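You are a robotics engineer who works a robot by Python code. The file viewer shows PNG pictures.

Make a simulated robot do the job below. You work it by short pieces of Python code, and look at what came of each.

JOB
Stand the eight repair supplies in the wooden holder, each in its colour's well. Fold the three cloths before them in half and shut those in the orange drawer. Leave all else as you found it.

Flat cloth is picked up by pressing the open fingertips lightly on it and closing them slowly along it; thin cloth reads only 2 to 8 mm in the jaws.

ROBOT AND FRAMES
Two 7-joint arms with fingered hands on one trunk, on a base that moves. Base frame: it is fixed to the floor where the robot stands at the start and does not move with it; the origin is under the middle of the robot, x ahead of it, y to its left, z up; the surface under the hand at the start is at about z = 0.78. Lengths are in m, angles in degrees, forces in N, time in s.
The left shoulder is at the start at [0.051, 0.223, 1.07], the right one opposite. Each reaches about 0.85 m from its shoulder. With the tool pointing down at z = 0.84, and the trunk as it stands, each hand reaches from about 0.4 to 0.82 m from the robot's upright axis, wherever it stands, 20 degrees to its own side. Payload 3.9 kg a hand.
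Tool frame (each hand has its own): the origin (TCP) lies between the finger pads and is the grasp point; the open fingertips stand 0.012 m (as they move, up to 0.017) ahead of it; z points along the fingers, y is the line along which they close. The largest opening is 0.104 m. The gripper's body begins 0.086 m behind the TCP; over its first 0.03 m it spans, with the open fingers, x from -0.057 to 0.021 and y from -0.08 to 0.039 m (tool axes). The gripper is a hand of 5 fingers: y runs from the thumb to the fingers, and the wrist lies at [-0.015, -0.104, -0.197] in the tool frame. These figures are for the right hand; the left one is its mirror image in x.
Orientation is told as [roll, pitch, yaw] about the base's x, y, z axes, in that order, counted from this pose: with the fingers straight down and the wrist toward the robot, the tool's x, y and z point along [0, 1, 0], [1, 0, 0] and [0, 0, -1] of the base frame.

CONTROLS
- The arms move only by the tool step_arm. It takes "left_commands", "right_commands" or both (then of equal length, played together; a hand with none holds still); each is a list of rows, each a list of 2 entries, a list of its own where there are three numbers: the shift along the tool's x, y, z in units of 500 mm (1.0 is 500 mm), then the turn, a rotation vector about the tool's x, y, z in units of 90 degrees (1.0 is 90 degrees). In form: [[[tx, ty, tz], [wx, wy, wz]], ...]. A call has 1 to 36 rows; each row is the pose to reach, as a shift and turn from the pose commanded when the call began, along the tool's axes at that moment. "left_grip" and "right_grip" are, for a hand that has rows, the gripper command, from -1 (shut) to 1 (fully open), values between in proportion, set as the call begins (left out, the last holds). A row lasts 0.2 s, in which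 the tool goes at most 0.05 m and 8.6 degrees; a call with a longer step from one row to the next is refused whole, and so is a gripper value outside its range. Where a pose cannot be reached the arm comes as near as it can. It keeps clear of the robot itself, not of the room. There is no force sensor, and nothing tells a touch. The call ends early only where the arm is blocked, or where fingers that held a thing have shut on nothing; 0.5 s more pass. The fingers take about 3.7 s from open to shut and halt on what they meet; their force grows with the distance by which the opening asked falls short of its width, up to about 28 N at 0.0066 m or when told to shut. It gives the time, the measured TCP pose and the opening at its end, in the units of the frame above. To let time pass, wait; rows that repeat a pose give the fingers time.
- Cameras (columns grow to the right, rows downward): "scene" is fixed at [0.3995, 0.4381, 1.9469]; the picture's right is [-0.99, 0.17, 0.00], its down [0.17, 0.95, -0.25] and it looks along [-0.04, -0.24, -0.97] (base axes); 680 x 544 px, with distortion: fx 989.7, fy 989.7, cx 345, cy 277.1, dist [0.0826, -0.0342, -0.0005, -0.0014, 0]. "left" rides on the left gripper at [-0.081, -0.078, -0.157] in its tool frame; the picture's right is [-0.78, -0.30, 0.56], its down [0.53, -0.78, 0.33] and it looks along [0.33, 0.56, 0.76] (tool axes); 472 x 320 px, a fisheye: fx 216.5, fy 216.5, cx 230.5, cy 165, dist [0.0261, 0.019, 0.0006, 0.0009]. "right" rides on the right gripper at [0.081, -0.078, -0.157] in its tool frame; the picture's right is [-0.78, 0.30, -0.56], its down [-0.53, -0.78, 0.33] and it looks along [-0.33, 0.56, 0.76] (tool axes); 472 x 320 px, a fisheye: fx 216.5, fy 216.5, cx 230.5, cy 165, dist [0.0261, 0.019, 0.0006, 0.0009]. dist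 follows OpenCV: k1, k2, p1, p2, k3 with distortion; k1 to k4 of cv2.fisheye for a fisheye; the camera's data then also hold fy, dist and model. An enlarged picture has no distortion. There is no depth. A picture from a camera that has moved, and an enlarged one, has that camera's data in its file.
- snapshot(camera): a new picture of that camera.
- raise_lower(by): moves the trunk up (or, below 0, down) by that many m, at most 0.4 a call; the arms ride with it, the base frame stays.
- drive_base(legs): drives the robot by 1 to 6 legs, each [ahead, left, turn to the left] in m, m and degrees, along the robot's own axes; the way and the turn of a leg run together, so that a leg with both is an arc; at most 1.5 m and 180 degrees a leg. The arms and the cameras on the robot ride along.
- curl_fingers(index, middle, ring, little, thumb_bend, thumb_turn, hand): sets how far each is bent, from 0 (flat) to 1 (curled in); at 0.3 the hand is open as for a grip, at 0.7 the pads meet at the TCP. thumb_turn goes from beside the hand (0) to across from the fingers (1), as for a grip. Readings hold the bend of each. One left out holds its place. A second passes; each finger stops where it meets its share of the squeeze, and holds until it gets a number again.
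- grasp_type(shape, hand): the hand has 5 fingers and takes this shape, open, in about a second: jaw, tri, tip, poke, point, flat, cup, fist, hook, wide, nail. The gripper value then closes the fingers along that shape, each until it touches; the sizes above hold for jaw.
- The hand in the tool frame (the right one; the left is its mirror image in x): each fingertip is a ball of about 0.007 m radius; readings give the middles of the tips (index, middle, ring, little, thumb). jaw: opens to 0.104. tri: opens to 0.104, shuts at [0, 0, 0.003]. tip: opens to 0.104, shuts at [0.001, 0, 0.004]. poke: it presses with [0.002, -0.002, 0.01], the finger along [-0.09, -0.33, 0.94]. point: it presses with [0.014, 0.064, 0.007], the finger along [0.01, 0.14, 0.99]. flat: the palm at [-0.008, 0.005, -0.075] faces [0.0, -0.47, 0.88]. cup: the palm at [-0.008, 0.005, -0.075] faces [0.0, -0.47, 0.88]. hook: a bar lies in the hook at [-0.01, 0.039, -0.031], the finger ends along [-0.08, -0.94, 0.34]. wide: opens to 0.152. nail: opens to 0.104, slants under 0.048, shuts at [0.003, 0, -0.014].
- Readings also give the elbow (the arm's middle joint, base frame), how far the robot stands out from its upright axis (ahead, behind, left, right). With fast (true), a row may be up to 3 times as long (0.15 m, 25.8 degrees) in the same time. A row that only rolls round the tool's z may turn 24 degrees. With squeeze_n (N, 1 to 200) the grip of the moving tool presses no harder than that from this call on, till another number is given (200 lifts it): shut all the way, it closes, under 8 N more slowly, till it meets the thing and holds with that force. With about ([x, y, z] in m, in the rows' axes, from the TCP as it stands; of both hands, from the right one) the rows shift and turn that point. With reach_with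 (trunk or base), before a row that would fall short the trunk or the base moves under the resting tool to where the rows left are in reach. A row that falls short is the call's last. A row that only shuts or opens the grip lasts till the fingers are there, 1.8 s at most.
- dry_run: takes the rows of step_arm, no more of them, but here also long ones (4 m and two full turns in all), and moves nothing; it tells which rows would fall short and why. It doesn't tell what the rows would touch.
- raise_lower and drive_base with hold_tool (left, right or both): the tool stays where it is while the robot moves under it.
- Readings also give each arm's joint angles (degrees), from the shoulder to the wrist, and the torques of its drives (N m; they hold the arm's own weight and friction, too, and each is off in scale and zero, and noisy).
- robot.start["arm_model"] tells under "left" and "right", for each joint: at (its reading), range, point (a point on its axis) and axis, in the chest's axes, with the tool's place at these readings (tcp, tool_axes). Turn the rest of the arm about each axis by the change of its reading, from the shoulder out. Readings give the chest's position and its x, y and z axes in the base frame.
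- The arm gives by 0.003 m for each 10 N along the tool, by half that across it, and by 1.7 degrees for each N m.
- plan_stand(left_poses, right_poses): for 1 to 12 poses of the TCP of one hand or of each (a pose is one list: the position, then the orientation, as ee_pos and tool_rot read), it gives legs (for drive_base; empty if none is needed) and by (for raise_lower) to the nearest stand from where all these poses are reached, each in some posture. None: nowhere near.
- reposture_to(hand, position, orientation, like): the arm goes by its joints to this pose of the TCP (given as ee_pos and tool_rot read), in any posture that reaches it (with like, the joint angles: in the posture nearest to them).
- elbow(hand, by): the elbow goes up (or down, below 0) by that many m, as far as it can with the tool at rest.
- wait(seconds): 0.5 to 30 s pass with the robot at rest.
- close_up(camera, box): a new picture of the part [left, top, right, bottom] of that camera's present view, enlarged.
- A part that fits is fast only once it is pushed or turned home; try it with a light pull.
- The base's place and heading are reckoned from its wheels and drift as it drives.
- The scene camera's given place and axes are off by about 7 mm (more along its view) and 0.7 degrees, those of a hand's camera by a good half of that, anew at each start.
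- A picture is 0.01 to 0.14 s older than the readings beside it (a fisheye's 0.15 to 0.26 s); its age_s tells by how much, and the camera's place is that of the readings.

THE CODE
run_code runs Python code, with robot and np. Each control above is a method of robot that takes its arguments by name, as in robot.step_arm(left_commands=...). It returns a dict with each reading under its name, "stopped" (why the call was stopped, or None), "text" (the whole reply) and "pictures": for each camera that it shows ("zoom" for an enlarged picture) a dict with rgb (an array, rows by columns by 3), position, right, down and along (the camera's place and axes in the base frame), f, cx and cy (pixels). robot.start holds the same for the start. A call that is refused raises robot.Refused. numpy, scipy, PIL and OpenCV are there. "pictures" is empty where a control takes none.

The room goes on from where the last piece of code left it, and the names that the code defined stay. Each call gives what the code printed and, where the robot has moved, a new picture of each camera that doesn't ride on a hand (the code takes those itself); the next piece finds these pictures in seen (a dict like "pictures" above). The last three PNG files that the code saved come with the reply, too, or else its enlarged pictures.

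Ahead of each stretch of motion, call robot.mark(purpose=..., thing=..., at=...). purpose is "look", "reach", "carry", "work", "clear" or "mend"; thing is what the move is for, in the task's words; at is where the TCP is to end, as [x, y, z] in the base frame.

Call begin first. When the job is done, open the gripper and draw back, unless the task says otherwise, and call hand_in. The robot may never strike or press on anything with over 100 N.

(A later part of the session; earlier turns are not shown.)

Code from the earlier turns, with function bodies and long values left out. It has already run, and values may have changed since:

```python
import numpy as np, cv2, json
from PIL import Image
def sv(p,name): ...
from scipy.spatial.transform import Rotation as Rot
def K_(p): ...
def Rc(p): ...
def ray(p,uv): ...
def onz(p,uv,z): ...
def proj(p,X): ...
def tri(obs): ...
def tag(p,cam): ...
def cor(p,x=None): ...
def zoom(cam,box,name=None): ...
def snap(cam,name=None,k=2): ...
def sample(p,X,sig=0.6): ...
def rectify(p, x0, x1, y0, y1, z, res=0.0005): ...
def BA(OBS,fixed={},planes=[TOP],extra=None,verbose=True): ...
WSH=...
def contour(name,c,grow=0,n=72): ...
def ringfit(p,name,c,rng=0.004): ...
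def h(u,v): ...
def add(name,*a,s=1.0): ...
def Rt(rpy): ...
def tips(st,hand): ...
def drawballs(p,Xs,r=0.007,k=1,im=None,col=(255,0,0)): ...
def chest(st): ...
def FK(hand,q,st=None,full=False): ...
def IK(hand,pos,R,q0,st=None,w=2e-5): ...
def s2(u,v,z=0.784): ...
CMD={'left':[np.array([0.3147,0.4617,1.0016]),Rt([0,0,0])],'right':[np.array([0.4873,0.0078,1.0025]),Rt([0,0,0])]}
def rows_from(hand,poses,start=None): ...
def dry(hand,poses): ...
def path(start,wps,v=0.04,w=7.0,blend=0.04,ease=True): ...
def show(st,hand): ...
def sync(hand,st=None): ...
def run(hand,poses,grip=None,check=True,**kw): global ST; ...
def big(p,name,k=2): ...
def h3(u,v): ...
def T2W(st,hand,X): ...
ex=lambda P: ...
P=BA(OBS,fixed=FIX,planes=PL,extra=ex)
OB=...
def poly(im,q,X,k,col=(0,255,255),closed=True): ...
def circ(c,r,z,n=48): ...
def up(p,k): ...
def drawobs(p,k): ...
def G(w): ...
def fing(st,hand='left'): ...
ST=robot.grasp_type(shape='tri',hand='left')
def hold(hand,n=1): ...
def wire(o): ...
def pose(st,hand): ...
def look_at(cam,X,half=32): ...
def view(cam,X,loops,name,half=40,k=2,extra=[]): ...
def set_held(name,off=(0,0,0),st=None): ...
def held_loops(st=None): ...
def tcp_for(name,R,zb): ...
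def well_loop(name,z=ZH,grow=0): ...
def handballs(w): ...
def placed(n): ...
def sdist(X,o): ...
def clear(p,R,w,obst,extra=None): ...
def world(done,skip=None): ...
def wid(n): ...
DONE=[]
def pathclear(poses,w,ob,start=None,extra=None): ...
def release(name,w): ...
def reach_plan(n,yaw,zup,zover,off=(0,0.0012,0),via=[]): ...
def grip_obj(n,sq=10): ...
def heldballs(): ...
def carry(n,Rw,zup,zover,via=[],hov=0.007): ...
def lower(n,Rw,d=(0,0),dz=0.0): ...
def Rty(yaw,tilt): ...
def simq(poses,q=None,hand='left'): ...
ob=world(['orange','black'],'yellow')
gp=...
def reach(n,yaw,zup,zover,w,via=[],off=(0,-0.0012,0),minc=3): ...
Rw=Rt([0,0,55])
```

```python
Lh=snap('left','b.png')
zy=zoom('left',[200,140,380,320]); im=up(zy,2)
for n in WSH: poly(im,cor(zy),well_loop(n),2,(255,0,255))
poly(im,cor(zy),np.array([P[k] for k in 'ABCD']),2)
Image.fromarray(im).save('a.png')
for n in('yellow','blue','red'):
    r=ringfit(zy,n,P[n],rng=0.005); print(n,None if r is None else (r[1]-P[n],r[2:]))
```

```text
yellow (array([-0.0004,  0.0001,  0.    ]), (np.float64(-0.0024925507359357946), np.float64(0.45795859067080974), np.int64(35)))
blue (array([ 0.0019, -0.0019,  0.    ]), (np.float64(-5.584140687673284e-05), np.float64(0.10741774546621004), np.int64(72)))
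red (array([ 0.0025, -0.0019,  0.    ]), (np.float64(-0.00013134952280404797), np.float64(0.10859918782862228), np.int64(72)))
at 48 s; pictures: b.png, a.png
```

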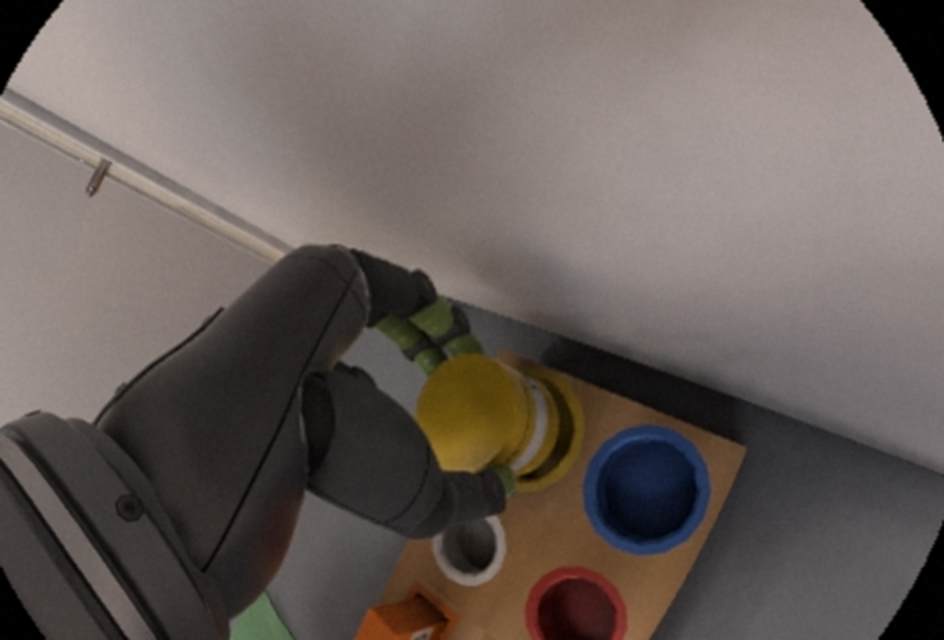

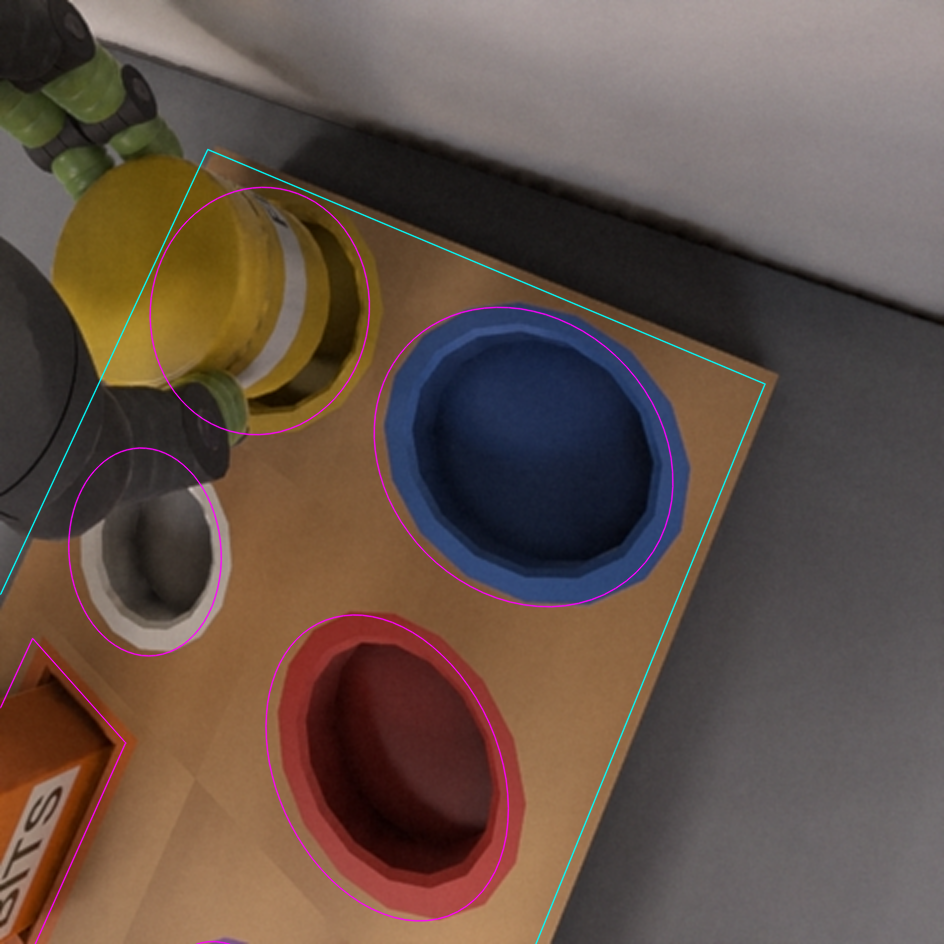

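```python
zq=lower('yellow',Rw,(0.0016,-0.003))
```

```text
t=49.8 stopped=None left: pos [0.6201, 0.3204, 0.8344] rot [0.1, 0.0, 54.9] w 0.0418 q [86.7, 41.6, -78.8, 83.4, 44.1, -95.4, 93.0] elbow [0.304, 0.426, 1.023]
  bend [0.55, 0.55, 1.0, 1.0, 0.54, 1.0] w 0.0418 tips [[-0.0088, 0.0272, 0.0043], [0.0096, 0.0267, 0.0037], [0.0261, -0.0045, -0.0658], [0.0367, -0.0049, -0.07], [0.0015, -0.0309, 0.0026]]
[ 0.3  -1.04 -0.07 -0.04  0.18  0.2  -0.02]
at 50 s; pictures: scene, a.png
```

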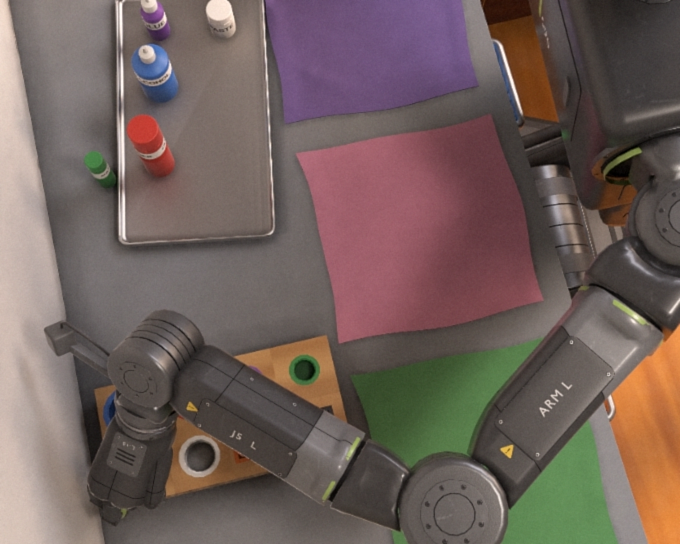

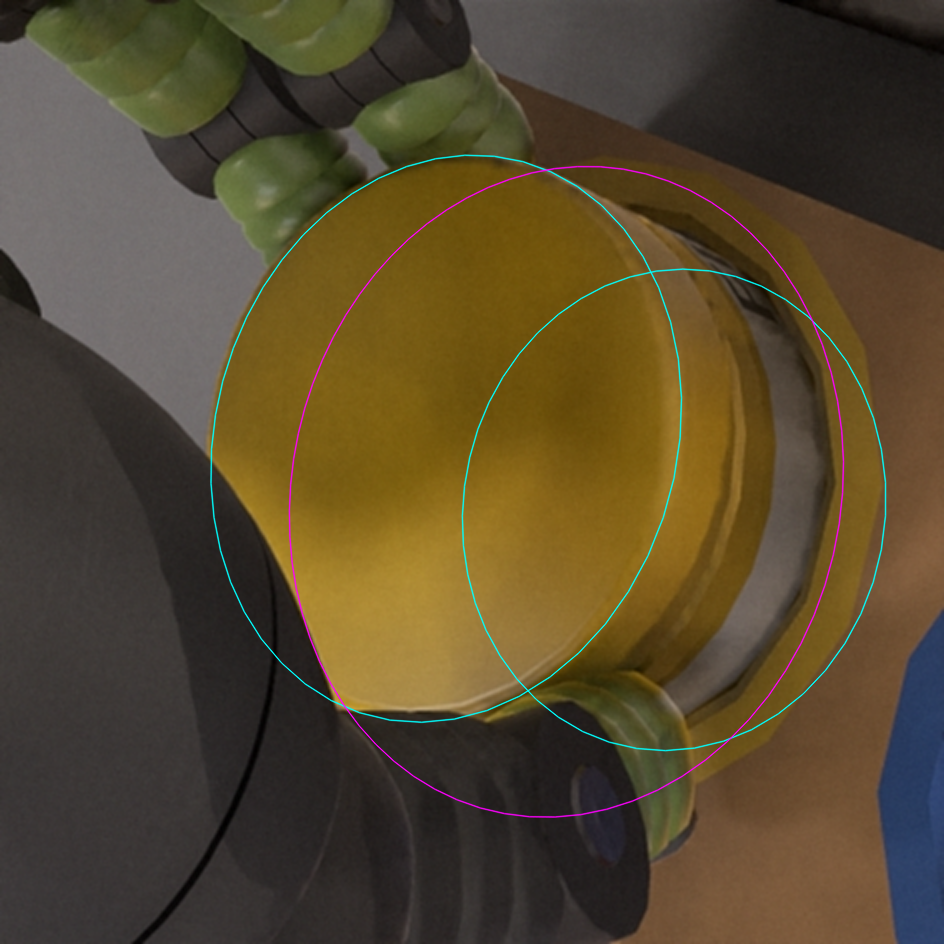

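```python
release('yellow',0.056)
reach('white',-50,0.885,0.895,0.048,via=[((0.56,0.25,0.905),Rt([0,0,48]),0.045),((0.45,0.0,0.915),Rt([0,0,-15]),0.045)])
zq=grip_obj('white',10)
```

```text
t=51.3 stopped=None left: pos [0.6203, 0.3199, 0.8346] rot [0.1, 0.0, 54.9] w 0.0557 q [86.8, 41.6, -78.8, 83.4, 44.1, -95.4, 93.0] elbow [0.304, 0.426, 1.023]
23 [ 0.4465 -0.2204  0.826 ] (-3, 'yellow')
Traceback (most recent call last):
  File "code35", line 3, in <module>
    reach('white',-50,0.885,0.895,0.048,via=[((0.56,0.25,0.905),Rt([0,0,48]),0.045),((0.45,0.0,0.915),Rt([0,0,-15]),0.045)])
    ~~~~~^^^^^^^^^^^^^^^^^^^^^^^^^^^^^^^^^^^^^^^^^^^^^^^^^^^^^^^^^^^^^^^^^^^^^^^^^^^^^^^^^^^^^^^^^^^^^^^^^^^^^^^^^^^^^^^^^^^
  File "code31", line 3, in reach
    pl,g,R=reach_plan(n,yaw,zup,zover,off=off,via=via); c=pathclear(pl,w,world(DONE,n)); print(len(pl),g,c); assert c[0]>=minc,c
                                                                                                                    ^^^^^^^^^^
AssertionError: (-3, 'yellow')
at 51 s; pictures: scene
```

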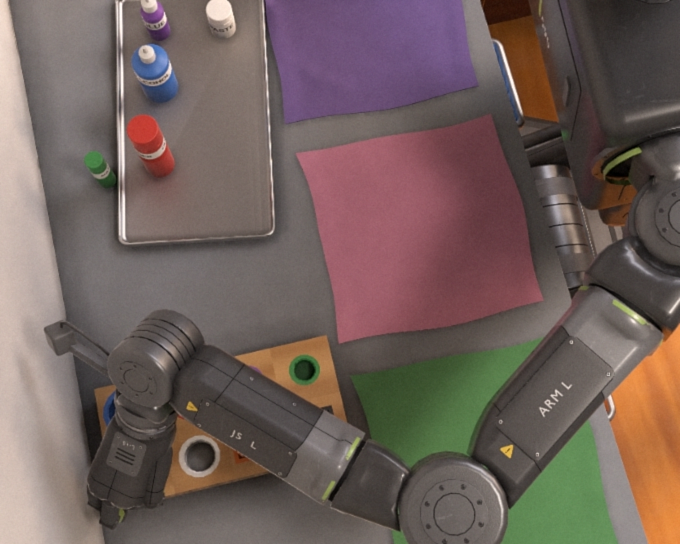

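```python
def pathclear2(poses,w,ob,skip):
    return pathclear(poses[skip:],w,ob,start=poses[skip-1])
def reach(n,yaw,zup,zover,w,via=[],off=(0,-0.0012,0),minc=3):
    pl,g,R=reach_plan(n,yaw,zup,zover,off=off,via=via); ob=world(DONE,n)
    c0=pathclear(pl,w,{k:v for k,v in ob.items() if k!=DONE[-1]}); c=pathclear2(pl,w,ob,3); print(len(pl),g,c0,c); assert min(c,c0)[0]>=minc,c
    assert w>=ST['left_gripper_width']-0.002
    s=simq(pl); print('elbow min z',min(a[2][2] for a in s),s[-1][2])
    robot.mark(purpose='reach',thing=n+' repair supply',at=g.tolist())
    run('left',pl,grip=G(w))
reach('white',-48,0.885,0.895,0.056,via=[((0.56,0.25,0.905),Rt([0,0,48]),0.045),((0.45,0.0,0.915),Rt([0,0,-15]),0.045)])
zq=grip_obj('white',10)
```

```text
23 [ 0.4465 -0.2204  0.826 ] (10, 'wall') (21, 'purple')
elbow min z 1.0049281327872275 [0.3696 0.1692 1.0049]
t=56.4 stopped=None left: pos [0.4465, -0.2204, 0.8266] rot [0.1, 0.1, -48.0] w 0.0555 q [91.0, -5.4, -90.2, 85.8, 55.4, -63.9, 49.6] elbow [0.373, 0.172, 1.028]
t=58.5 stopped=None left: pos [0.4467, -0.2202, 0.8265] rot [0.1, 0.1, -48.0] w 0.0241 q [90.9, -5.3, -90.2, 85.8, 55.3, -63.9, 49.7] elbow [0.373, 0.173, 1.028]
  bend [0.6, 0.61, 0.98, 0.99, 0.59, 1.0] w 0.0241 tips [[-0.0086, 0.019, 0.0036], [0.0087, 0.0179, 0.0044], [0.0244, -0.0065, -0.0596], [0.0355, -0.0064, -0.0662], [-0.0006, -0.0224, 0.0031]]
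at 59 s; pictures: scene, a.png
```

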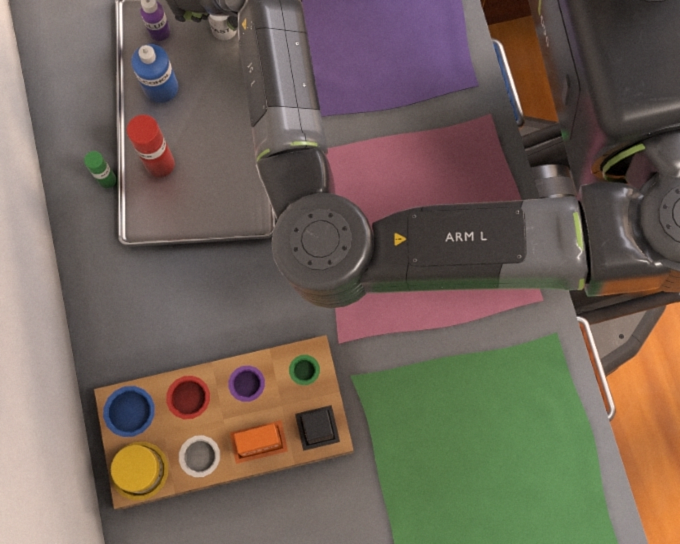

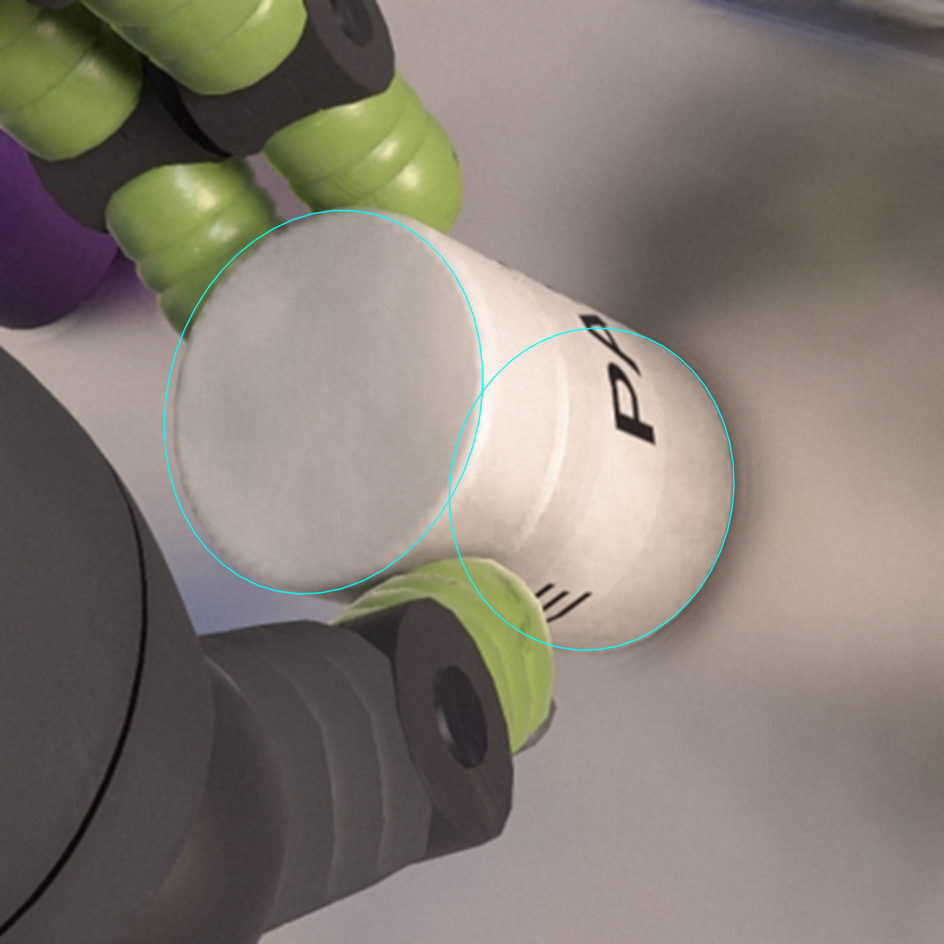

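```python
set_held('white',(-0.0002,-0.0002,0)); Rw=Rt([0,0,-75])
zq=carry('white',Rw,0.895,0.905,via=[((0.455,0.0,0.915),Rt([0,0,-58]),0.042)])
def wellcheck(names):
    zy=zoom('left',[150,90,380,320]); out=[]
    for n in names:
        r=ringfit(zy,n,P[n],rng=0.004); print(n,None if r is None else ((r[1]-P[n])[:2]*1000,np.round(r[2]*1000,1),round(r[3],2),r[4]))
    return zy
zy=wellcheck(['white','red','purple','green','orange'])
```

```text
21 [0.5506 0.317  0.8646] (22, 'purple')
t=63.2 stopped=None left: pos [0.5504, 0.3177, 0.8652] rot [-0.1, 0.1, -75.2] w 0.0241 q [85.9, 56.9, -71.8, 74.5, 113.4, -77.0, -61.2] elbow [0.242, 0.487, 1.036]
  bend [0.61, 0.63, 1.0, 1.0, 0.6, 1.0] w 0.0241 tips [[-0.0086, 0.019, 0.0036], [0.0106, 0.0174, 0.0029], [0.0255, -0.0046, -0.0658], [0.0372, -0.0053, -0.0694], [0.0006, -0.0213, 0.0033]]
white (array([ 0.8231, -0.2941]), np.float64(-0.6), np.float64(0.1), np.int64(44))
red (array([ 1.01  , -0.0763]), np.float64(-0.1), np.float64(0.1), np.int64(58))
purple (array([ 1.2933, -0.0551]), np.float64(-0.2), np.float64(0.1), np.int64(72))
green (array([1.7212, 0.0336]), np.float64(-0.1), np.float64(0.1), np.int64(72))
orange (array([ 1.1609, -0.2292]), np.float64(-0.1), np.float64(0.01), np.int64(43))
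at 63 s; pictures: scene, a.png
```

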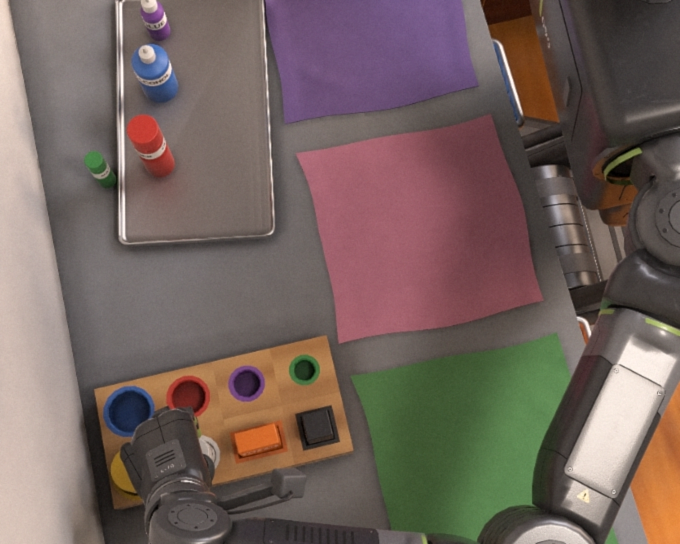

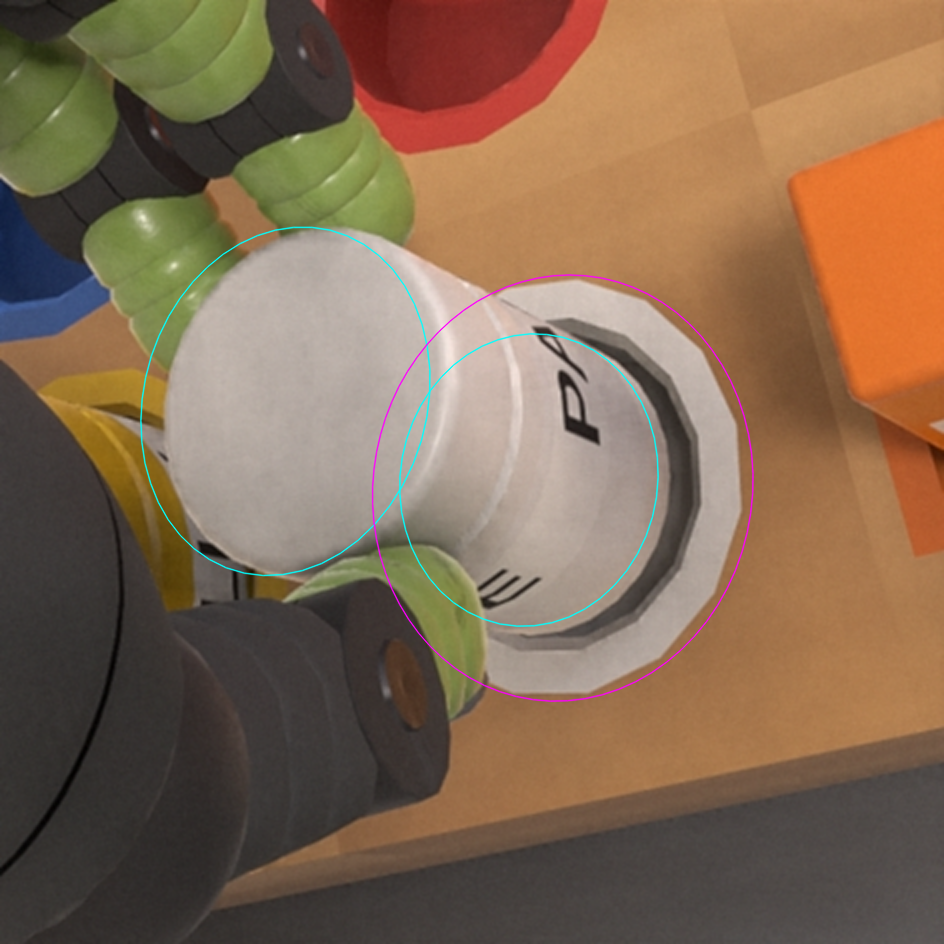

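```python
zs=zoom('scene',[160,415,250,487]); im=up(zs,2)
for l in held_loops(): poly(im,cor(zs),l,2)
poly(im,cor(zs),well_loop('white'),2,(255,0,255))
Image.fromarray(im).save('a.png')
```

```text
at 63 s; pictures: a.png
```

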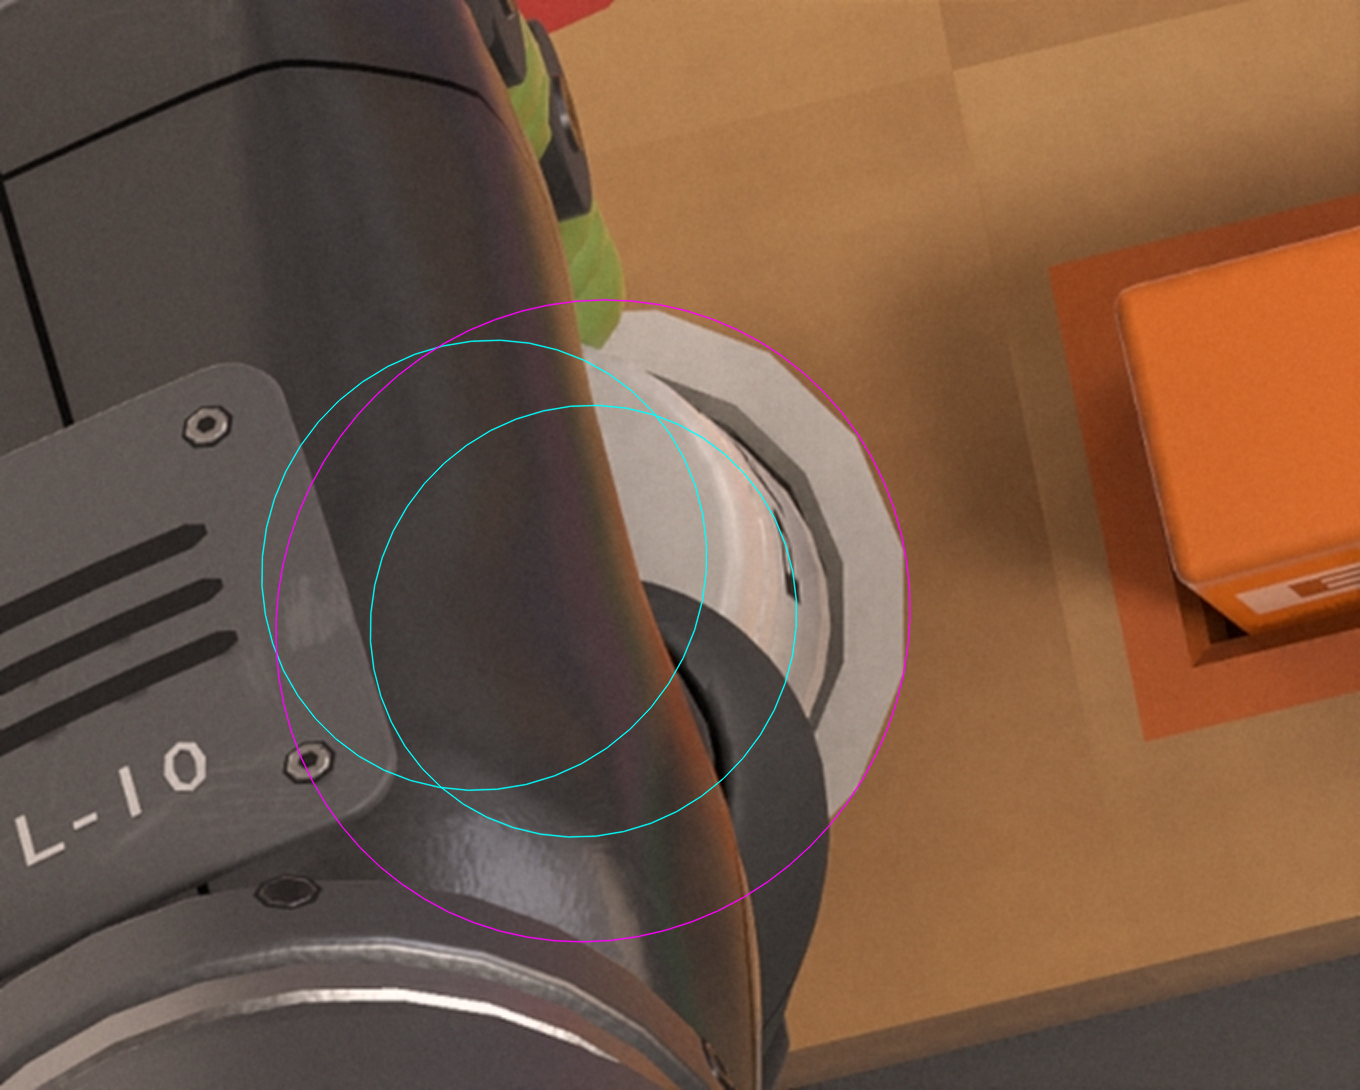

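```python
zq=lower('white',Rw,(0.0024,-0.0009))
```

```text
t=64.7 stopped=None left: pos [0.553, 0.3167, 0.8401] rot [0.0, 0.1, -75.2] w 0.022 q [83.1, 56.2, -71.8, 73.5, 112.9, -74.7, -63.1] elbow [0.243, 0.485, 1.026]
  bend [0.61, 0.62, 1.0, 1.0, 0.6, 1.0] w 0.022 tips [[-0.0086, 0.019, 0.0036], [0.0087, 0.0172, 0.0039], [0.0255, -0.0046, -0.0658], [0.0372, -0.0053, -0.0694], [0.0006, -0.0213, 0.0033]]
[-1.18 -0.69 -0.99 -0.35 -0.15 -0.07  0.03]
at 65 s; pictures: scene, a.png
```

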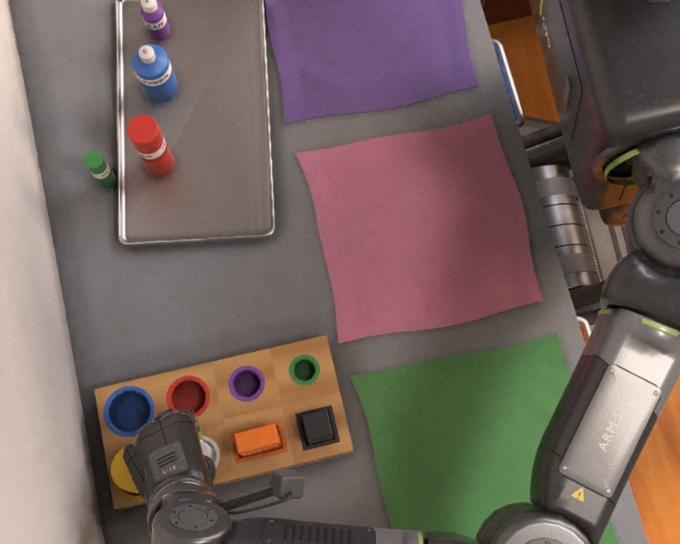

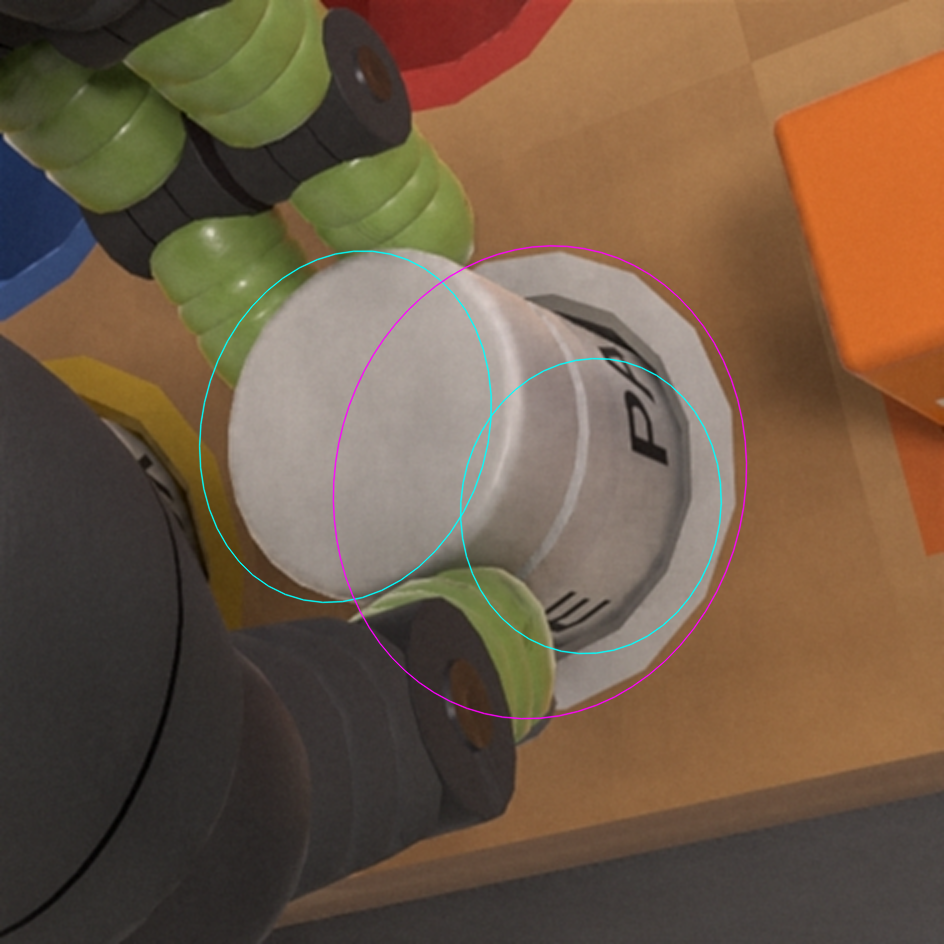

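```python
ZW=0.799
release('white',0.039)
reach('green',-55,0.888,0.905,0.039)
zq=grip_obj('green',8)
```

```text
t=66.2 stopped=None left: pos [0.5529, 0.3166, 0.8386] rot [-0.1, 0.1, -75.2] w 0.0382 q [83.0, 56.2, -71.8, 73.5, 112.8, -74.6, -63.1] elbow [0.243, 0.485, 1.025]
15 [ 0.6192 -0.0419  0.84  ] (11, 'wall') (11, 'wall')
elbow min z 1.028642525346277 [0.3721 0.2804 1.0348]
t=69.7 stopped=None left: pos [0.6197, -0.0418, 0.8401] rot [-0.1, 0.0, -55.1] w 0.0384 q [92.1, 14.1, -85.1, 67.2, 85.0, -53.7, -2.9] elbow [0.372, 0.283, 1.037]
t=71.6 stopped=None left: pos [0.6195, -0.0418, 0.8404] rot [-0.1, 0.0, -55.1] w 0.0118 q [92.1, 14.1, -85.1, 67.2, 85.0, -53.8, -2.8] elbow [0.372, 0.284, 1.037]
  bend [0.66, 0.66, 0.98, 0.99, 0.63, 1.0] w 0.0118 tips [[-0.01, 0.0101, 0.0048], [0.0085, 0.0129, 0.0037], [0.0251, -0.0069, -0.0612], [0.0357, -0.0084, -0.066], [0.0011, -0.0178, 0.0031]]
at 72 s; pictures: scene, a.png
```

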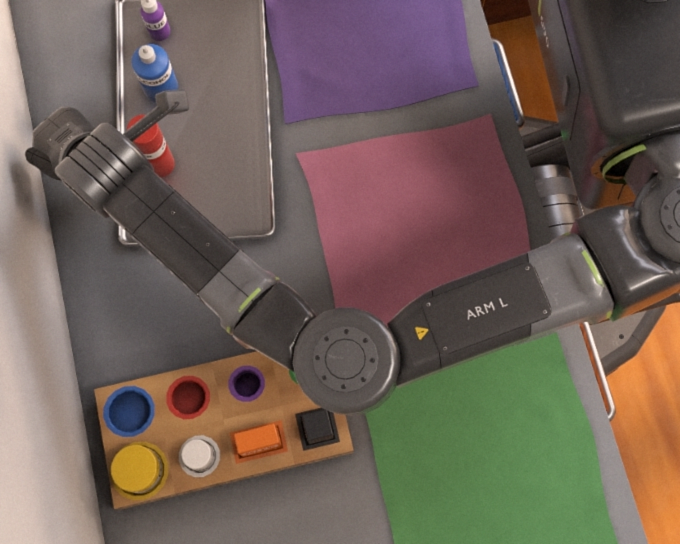

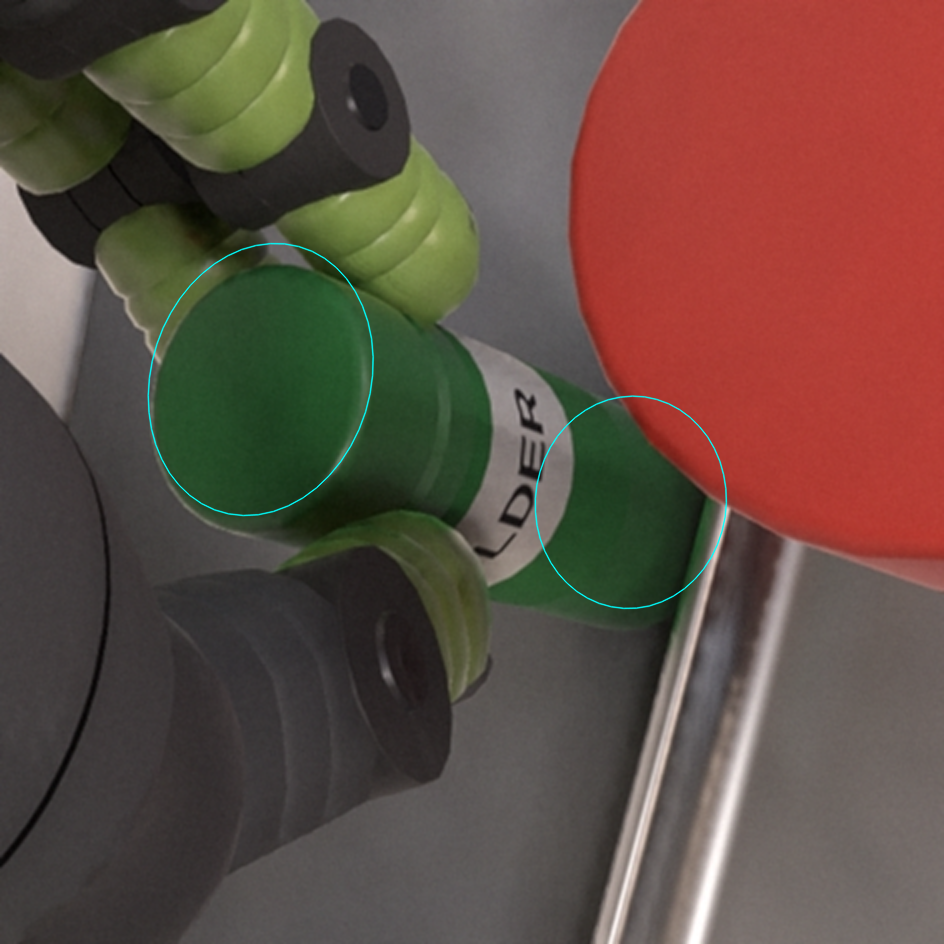

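```python
set_held('green',(0.0003,-0.0017,0)); Rw=Rt([0,0,-55])
zq=carry('green',Rw,0.895,0.905,via=[((0.60,0.03,0.912),Rw,0.04)])
zy=wellcheck(['green','purple'])
def sceneview(n,name='b.png'):
    zs=look_at('scene',P[n],40); im=up(zs,1)
    for l in held_loops(): poly(im,cor(zs),l,1)
    poly(im,cor(zs),well_loop(n),1,(255,0,255)); Image.fromarray(im).save(name); return zs
zs=sceneview('green')
```

```text
14 [0.4197 0.2408 0.882 ] (11, 'wall')
t=74.9 stopped=None left: pos [0.4191, 0.2419, 0.8824] rot [-0.1, 0.0, -55.1] w 0.0106 q [90.5, 76.7, -79.5, 122.2, 97.3, -57.1, -11.7] elbow [0.145, 0.537, 1.062]
  bend [0.66, 0.66, 1.0, 1.0, 0.63, 1.0] w 0.0106 tips [[-0.0086, 0.0105, 0.0059], [0.0091, 0.0125, 0.0039], [0.025, -0.0038, -0.0666], [0.0369, -0.0063, -0.0714], [0.0011, -0.0178, 0.0031]]
green (array([-0.7206, -0.5945]), np.float64(-0.1), np.float64(0.1), np.int64(57))
purple (array([-0.7664,  2.6764]), np.float64(-0.8), np.float64(0.89), np.int64(48))
at 75 s; pictures: scene, a.png, b.png
```

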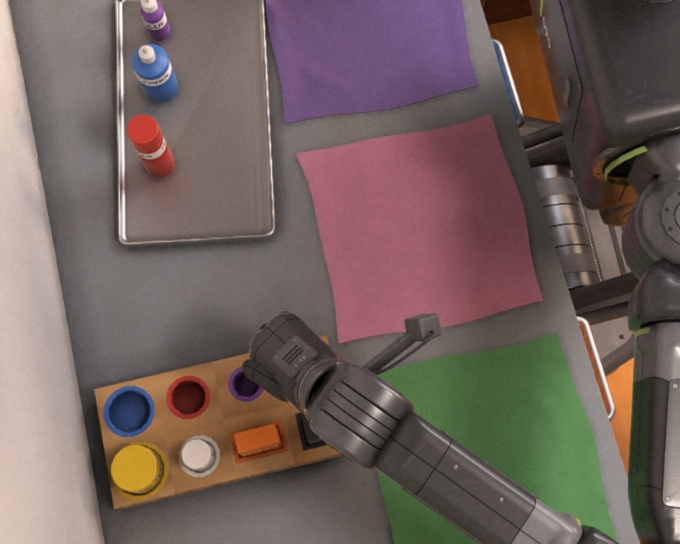

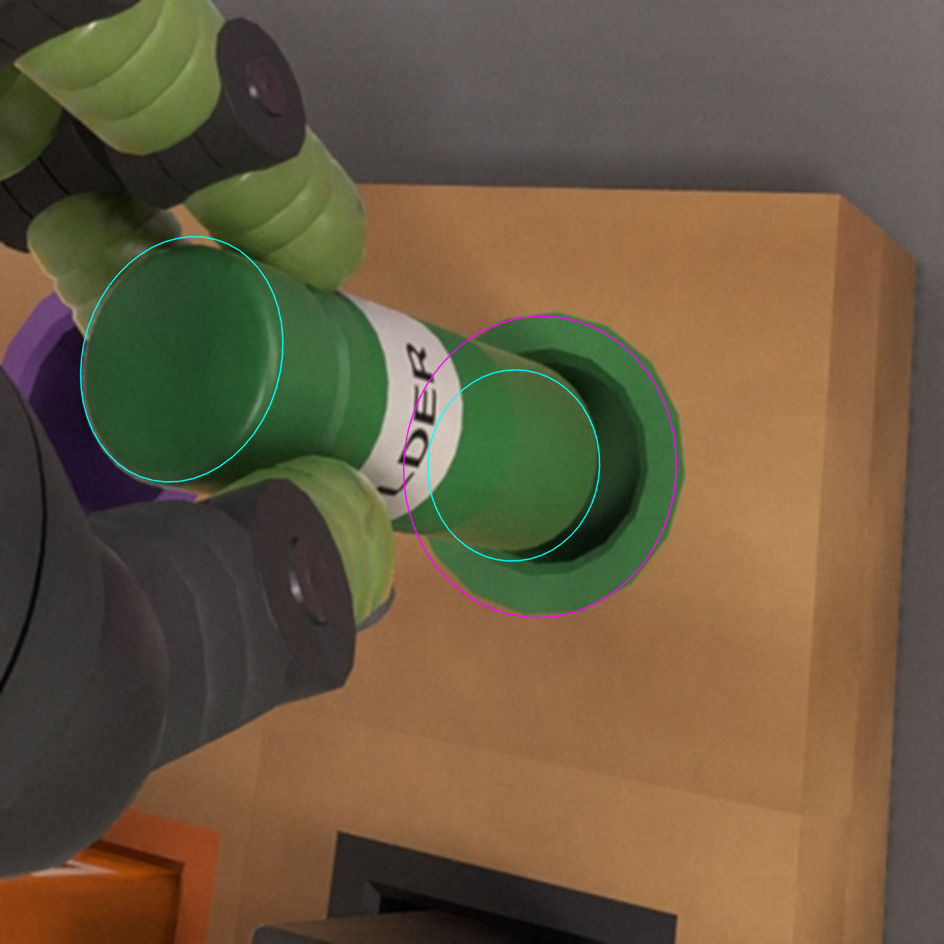

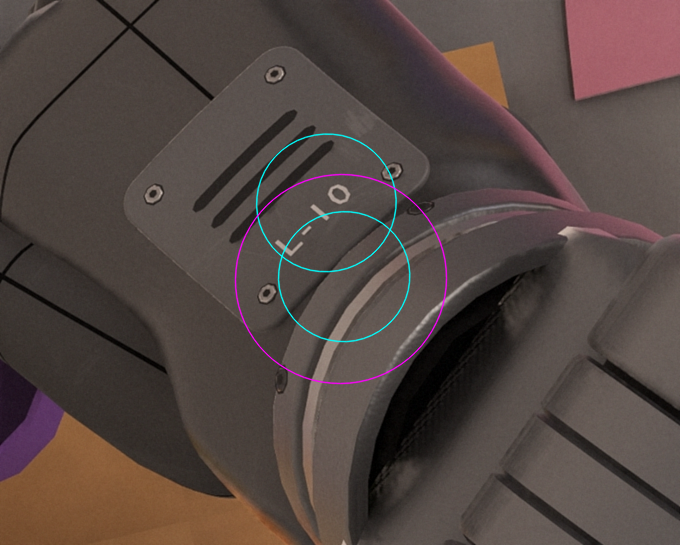

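```python
zq=lower('green',Rw,(-0.0001,-0.0005))
```

```text
t=77.0 stopped=None left: pos [0.4195, 0.2411, 0.857] rot [-0.1, 0.0, -55.1] w 0.0106 q [87.3, 76.6, -81.0, 122.1, 94.5, -53.7, -12.1] elbow [0.145, 0.537, 1.056]
  bend [0.66, 0.66, 1.0, 1.0, 0.63, 1.0] w 0.0106 tips [[-0.0104, 0.0104, 0.0045], [0.0091, 0.0125, 0.0039], [0.025, -0.0038, -0.0666], [0.0369, -0.0063, -0.0714], [0.0011, -0.0178, 0.0031]]
[ 0.37  0.08  0.09  0.55  0.03  0.06 -0.04]
at 77 s; pictures: scene, a.png
```

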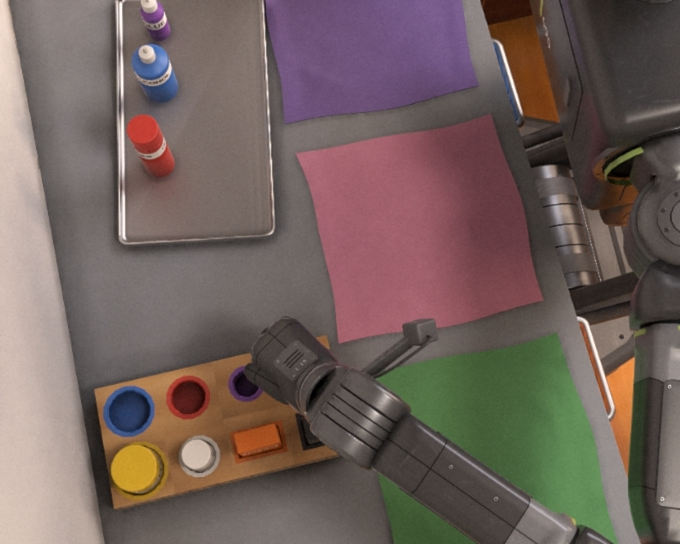

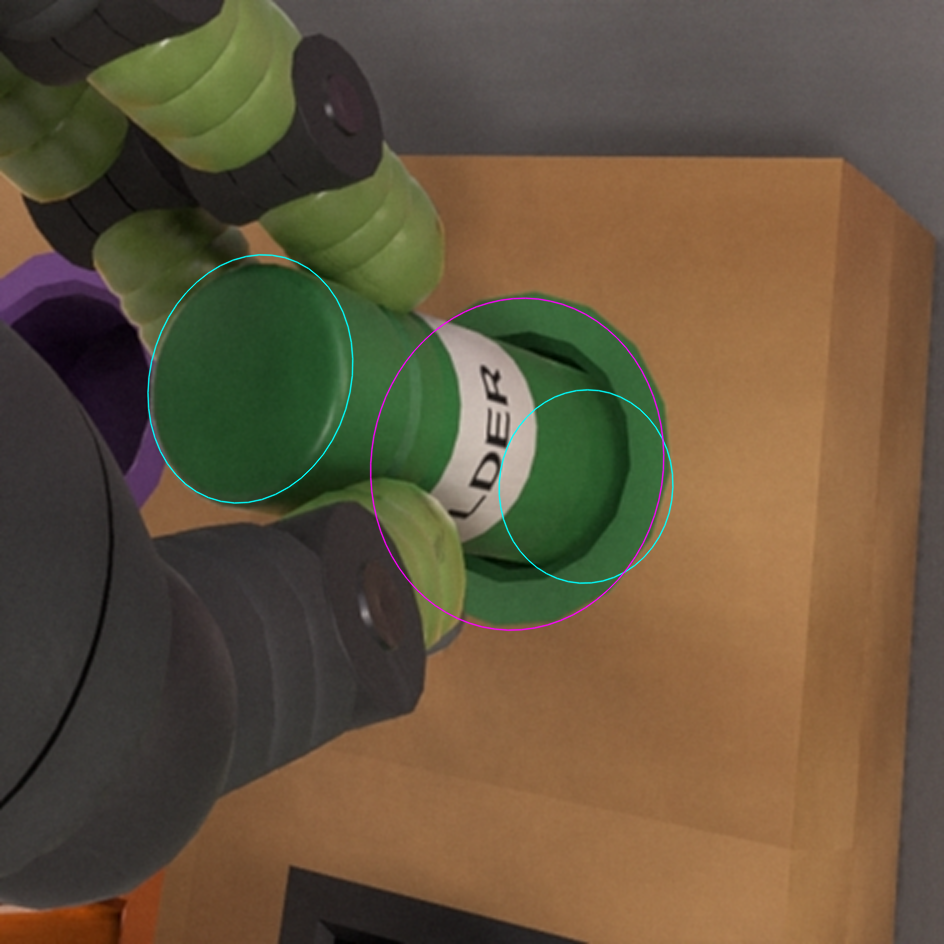

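```python
release('green',0.032)
reach('purple',-45,0.905,0.92,0.044,via=[((0.46,-0.05,0.925),Rt([0,0,-48]),0.045)],off=(0,-0.002,0))
zq=grip_obj('purple',8)
```

```text
t=78.7 stopped=None left: pos [0.4197, 0.2401, 0.8568] rot [-0.1, 0.0, -55.1] w 0.0329 q [87.3, 76.4, -81.0, 122.1, 94.3, -53.7, -11.9] elbow [0.146, 0.537, 1.055]
19 [ 0.5287 -0.2306  0.833 ] (20, 'blue') (20, 'blue')
elbow min z 1.0401186175234232 [0.3677 0.1405 1.0401]
t=83.7 stopped=None left: pos [0.529, -0.2308, 0.8329] rot [-0.1, 0.2, -45.1] w 0.0437 q [93.4, -10.5, -90.8, 64.5, 64.8, -56.7, 36.8] elbow [0.368, 0.144, 1.044]
t=85.6 stopped=None left: pos [0.5289, -0.2307, 0.8332] rot [-0.1, 0.2, -45.1] w 0.0219 q [93.4, -10.5, -90.8, 64.6, 64.8, -56.7, 36.8] elbow [0.368, 0.144, 1.044]
  bend [0.62, 0.63, 0.98, 0.99, 0.61, 1.0] w 0.0219 tips [[-0.009, 0.0167, 0.0039], [0.0094, 0.0167, 0.0042], [0.0253, -0.0067, -0.06], [0.0368, -0.0079, -0.0667], [-0.001, -0.0194, 0.0033]]
at 86 s; pictures: scene, a.png
```

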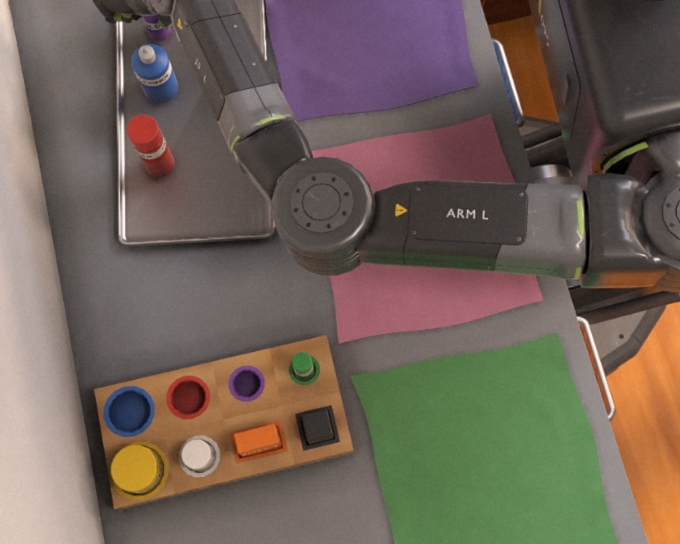

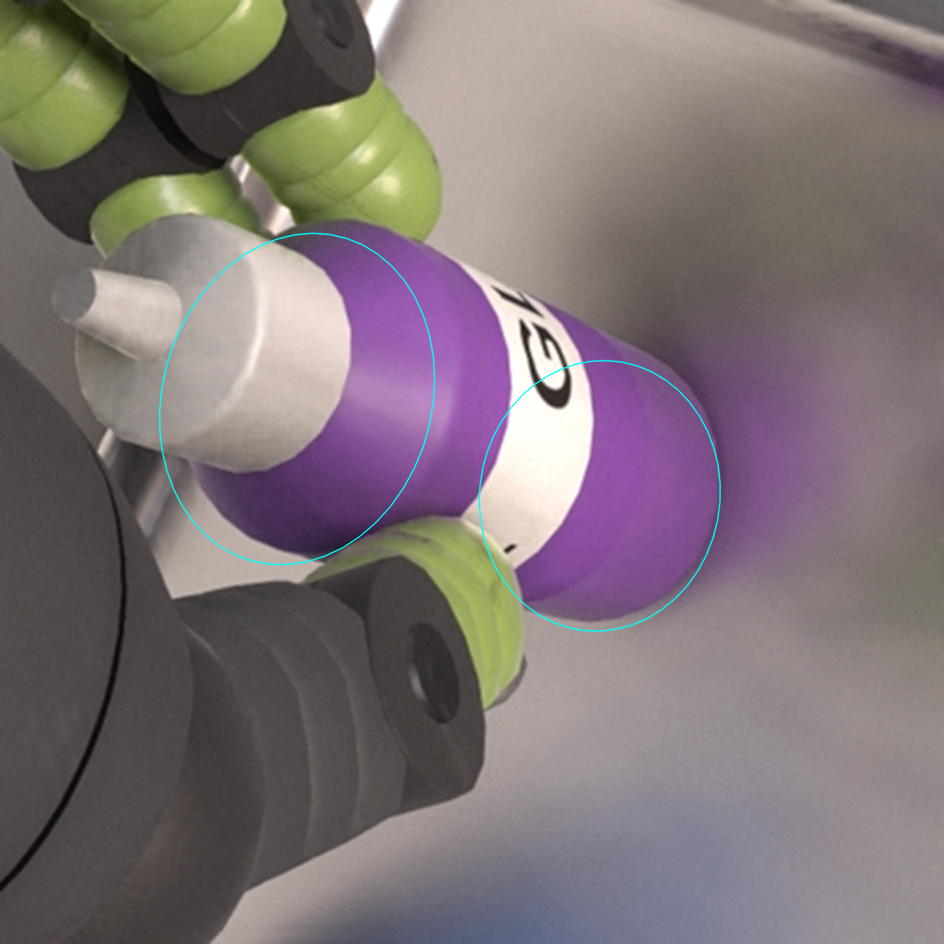

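```python
set_held('purple',(-0.0007,0.0012,0)); Rw=Rt([0,0,-45])
zq=carry('purple',Rw,0.90,0.905,via=[((0.468,-0.17,0.925),Rw,0.04),((0.47,0.0,0.925),Rw,0.042)])
zy=wellcheck(['purple','green'])
```

```text
19 [0.4868 0.2468 0.8713] (27, 'blue')
t=90.4 stopped=None left: pos [0.487, 0.2474, 0.871] rot [-0.1, 0.2, -45.1] w 0.0213 q [92.1, 68.9, -82.9, 111.5, 90.5, -55.3, -3.2] elbow [0.187, 0.521, 1.058]
  bend [0.62, 0.63, 1.0, 1.0, 0.61, 1.0] w 0.0213 tips [[-0.0099, 0.018, 0.004], [0.0094, 0.0167, 0.0042], [0.0249, -0.0059, -0.0661], [0.0372, -0.0051, -0.0706], [-0.0011, -0.0191, 0.0033]]
purple (array([-0.7275, -1.2317]), np.float64(-0.3), np.float64(0.1), np.int64(51))
green (array([-0.0172, -1.2467]), np.float64(-0.2), np.float64(0.09), np.int64(53))
at 90 s; pictures: scene, a.png
```

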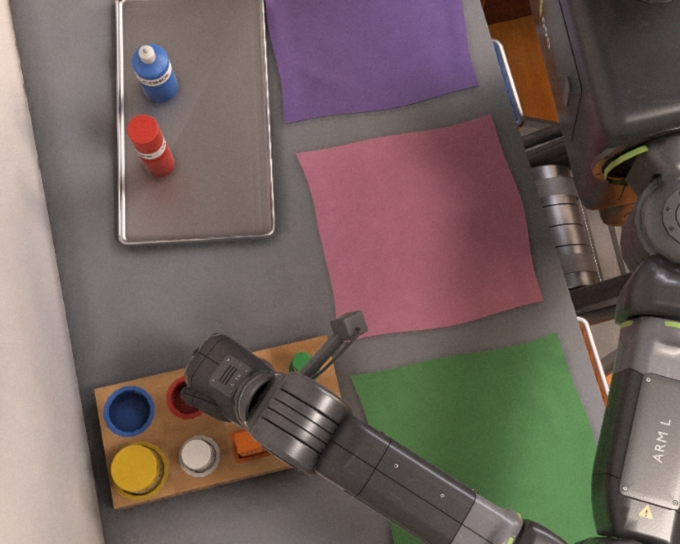

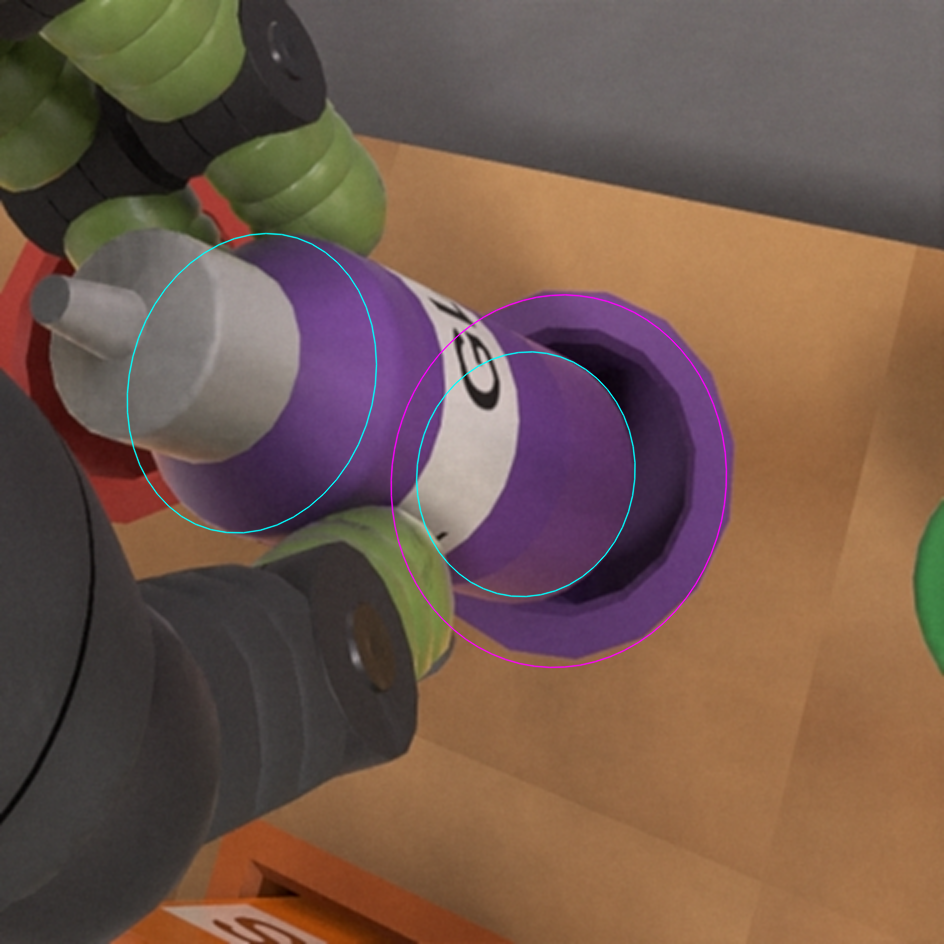

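```python
zq=lower('purple',Rw,(-0.0011,-0.002))
```

```text
t=91.9 stopped=None left: pos [0.4859, 0.2451, 0.8457] rot [-0.1, 0.2, -45.1] w 0.0213 q [89.1, 68.7, -83.9, 111.7, 87.9, -52.2, -2.8] elbow [0.187, 0.521, 1.051]
  bend [0.62, 0.63, 1.0, 1.0, 0.61, 1.0] w 0.0213 tips [[-0.0099, 0.018, 0.004], [0.0094, 0.0167, 0.0042], [0.0249, -0.0059, -0.0661], [0.0372, -0.0051, -0.0706], [-0.0011, -0.0191, 0.0033]]
[-0.13  1.58 -0.1   0.97  0.06 -0.07 -0.04]
at 92 s; pictures: scene, a.png
```

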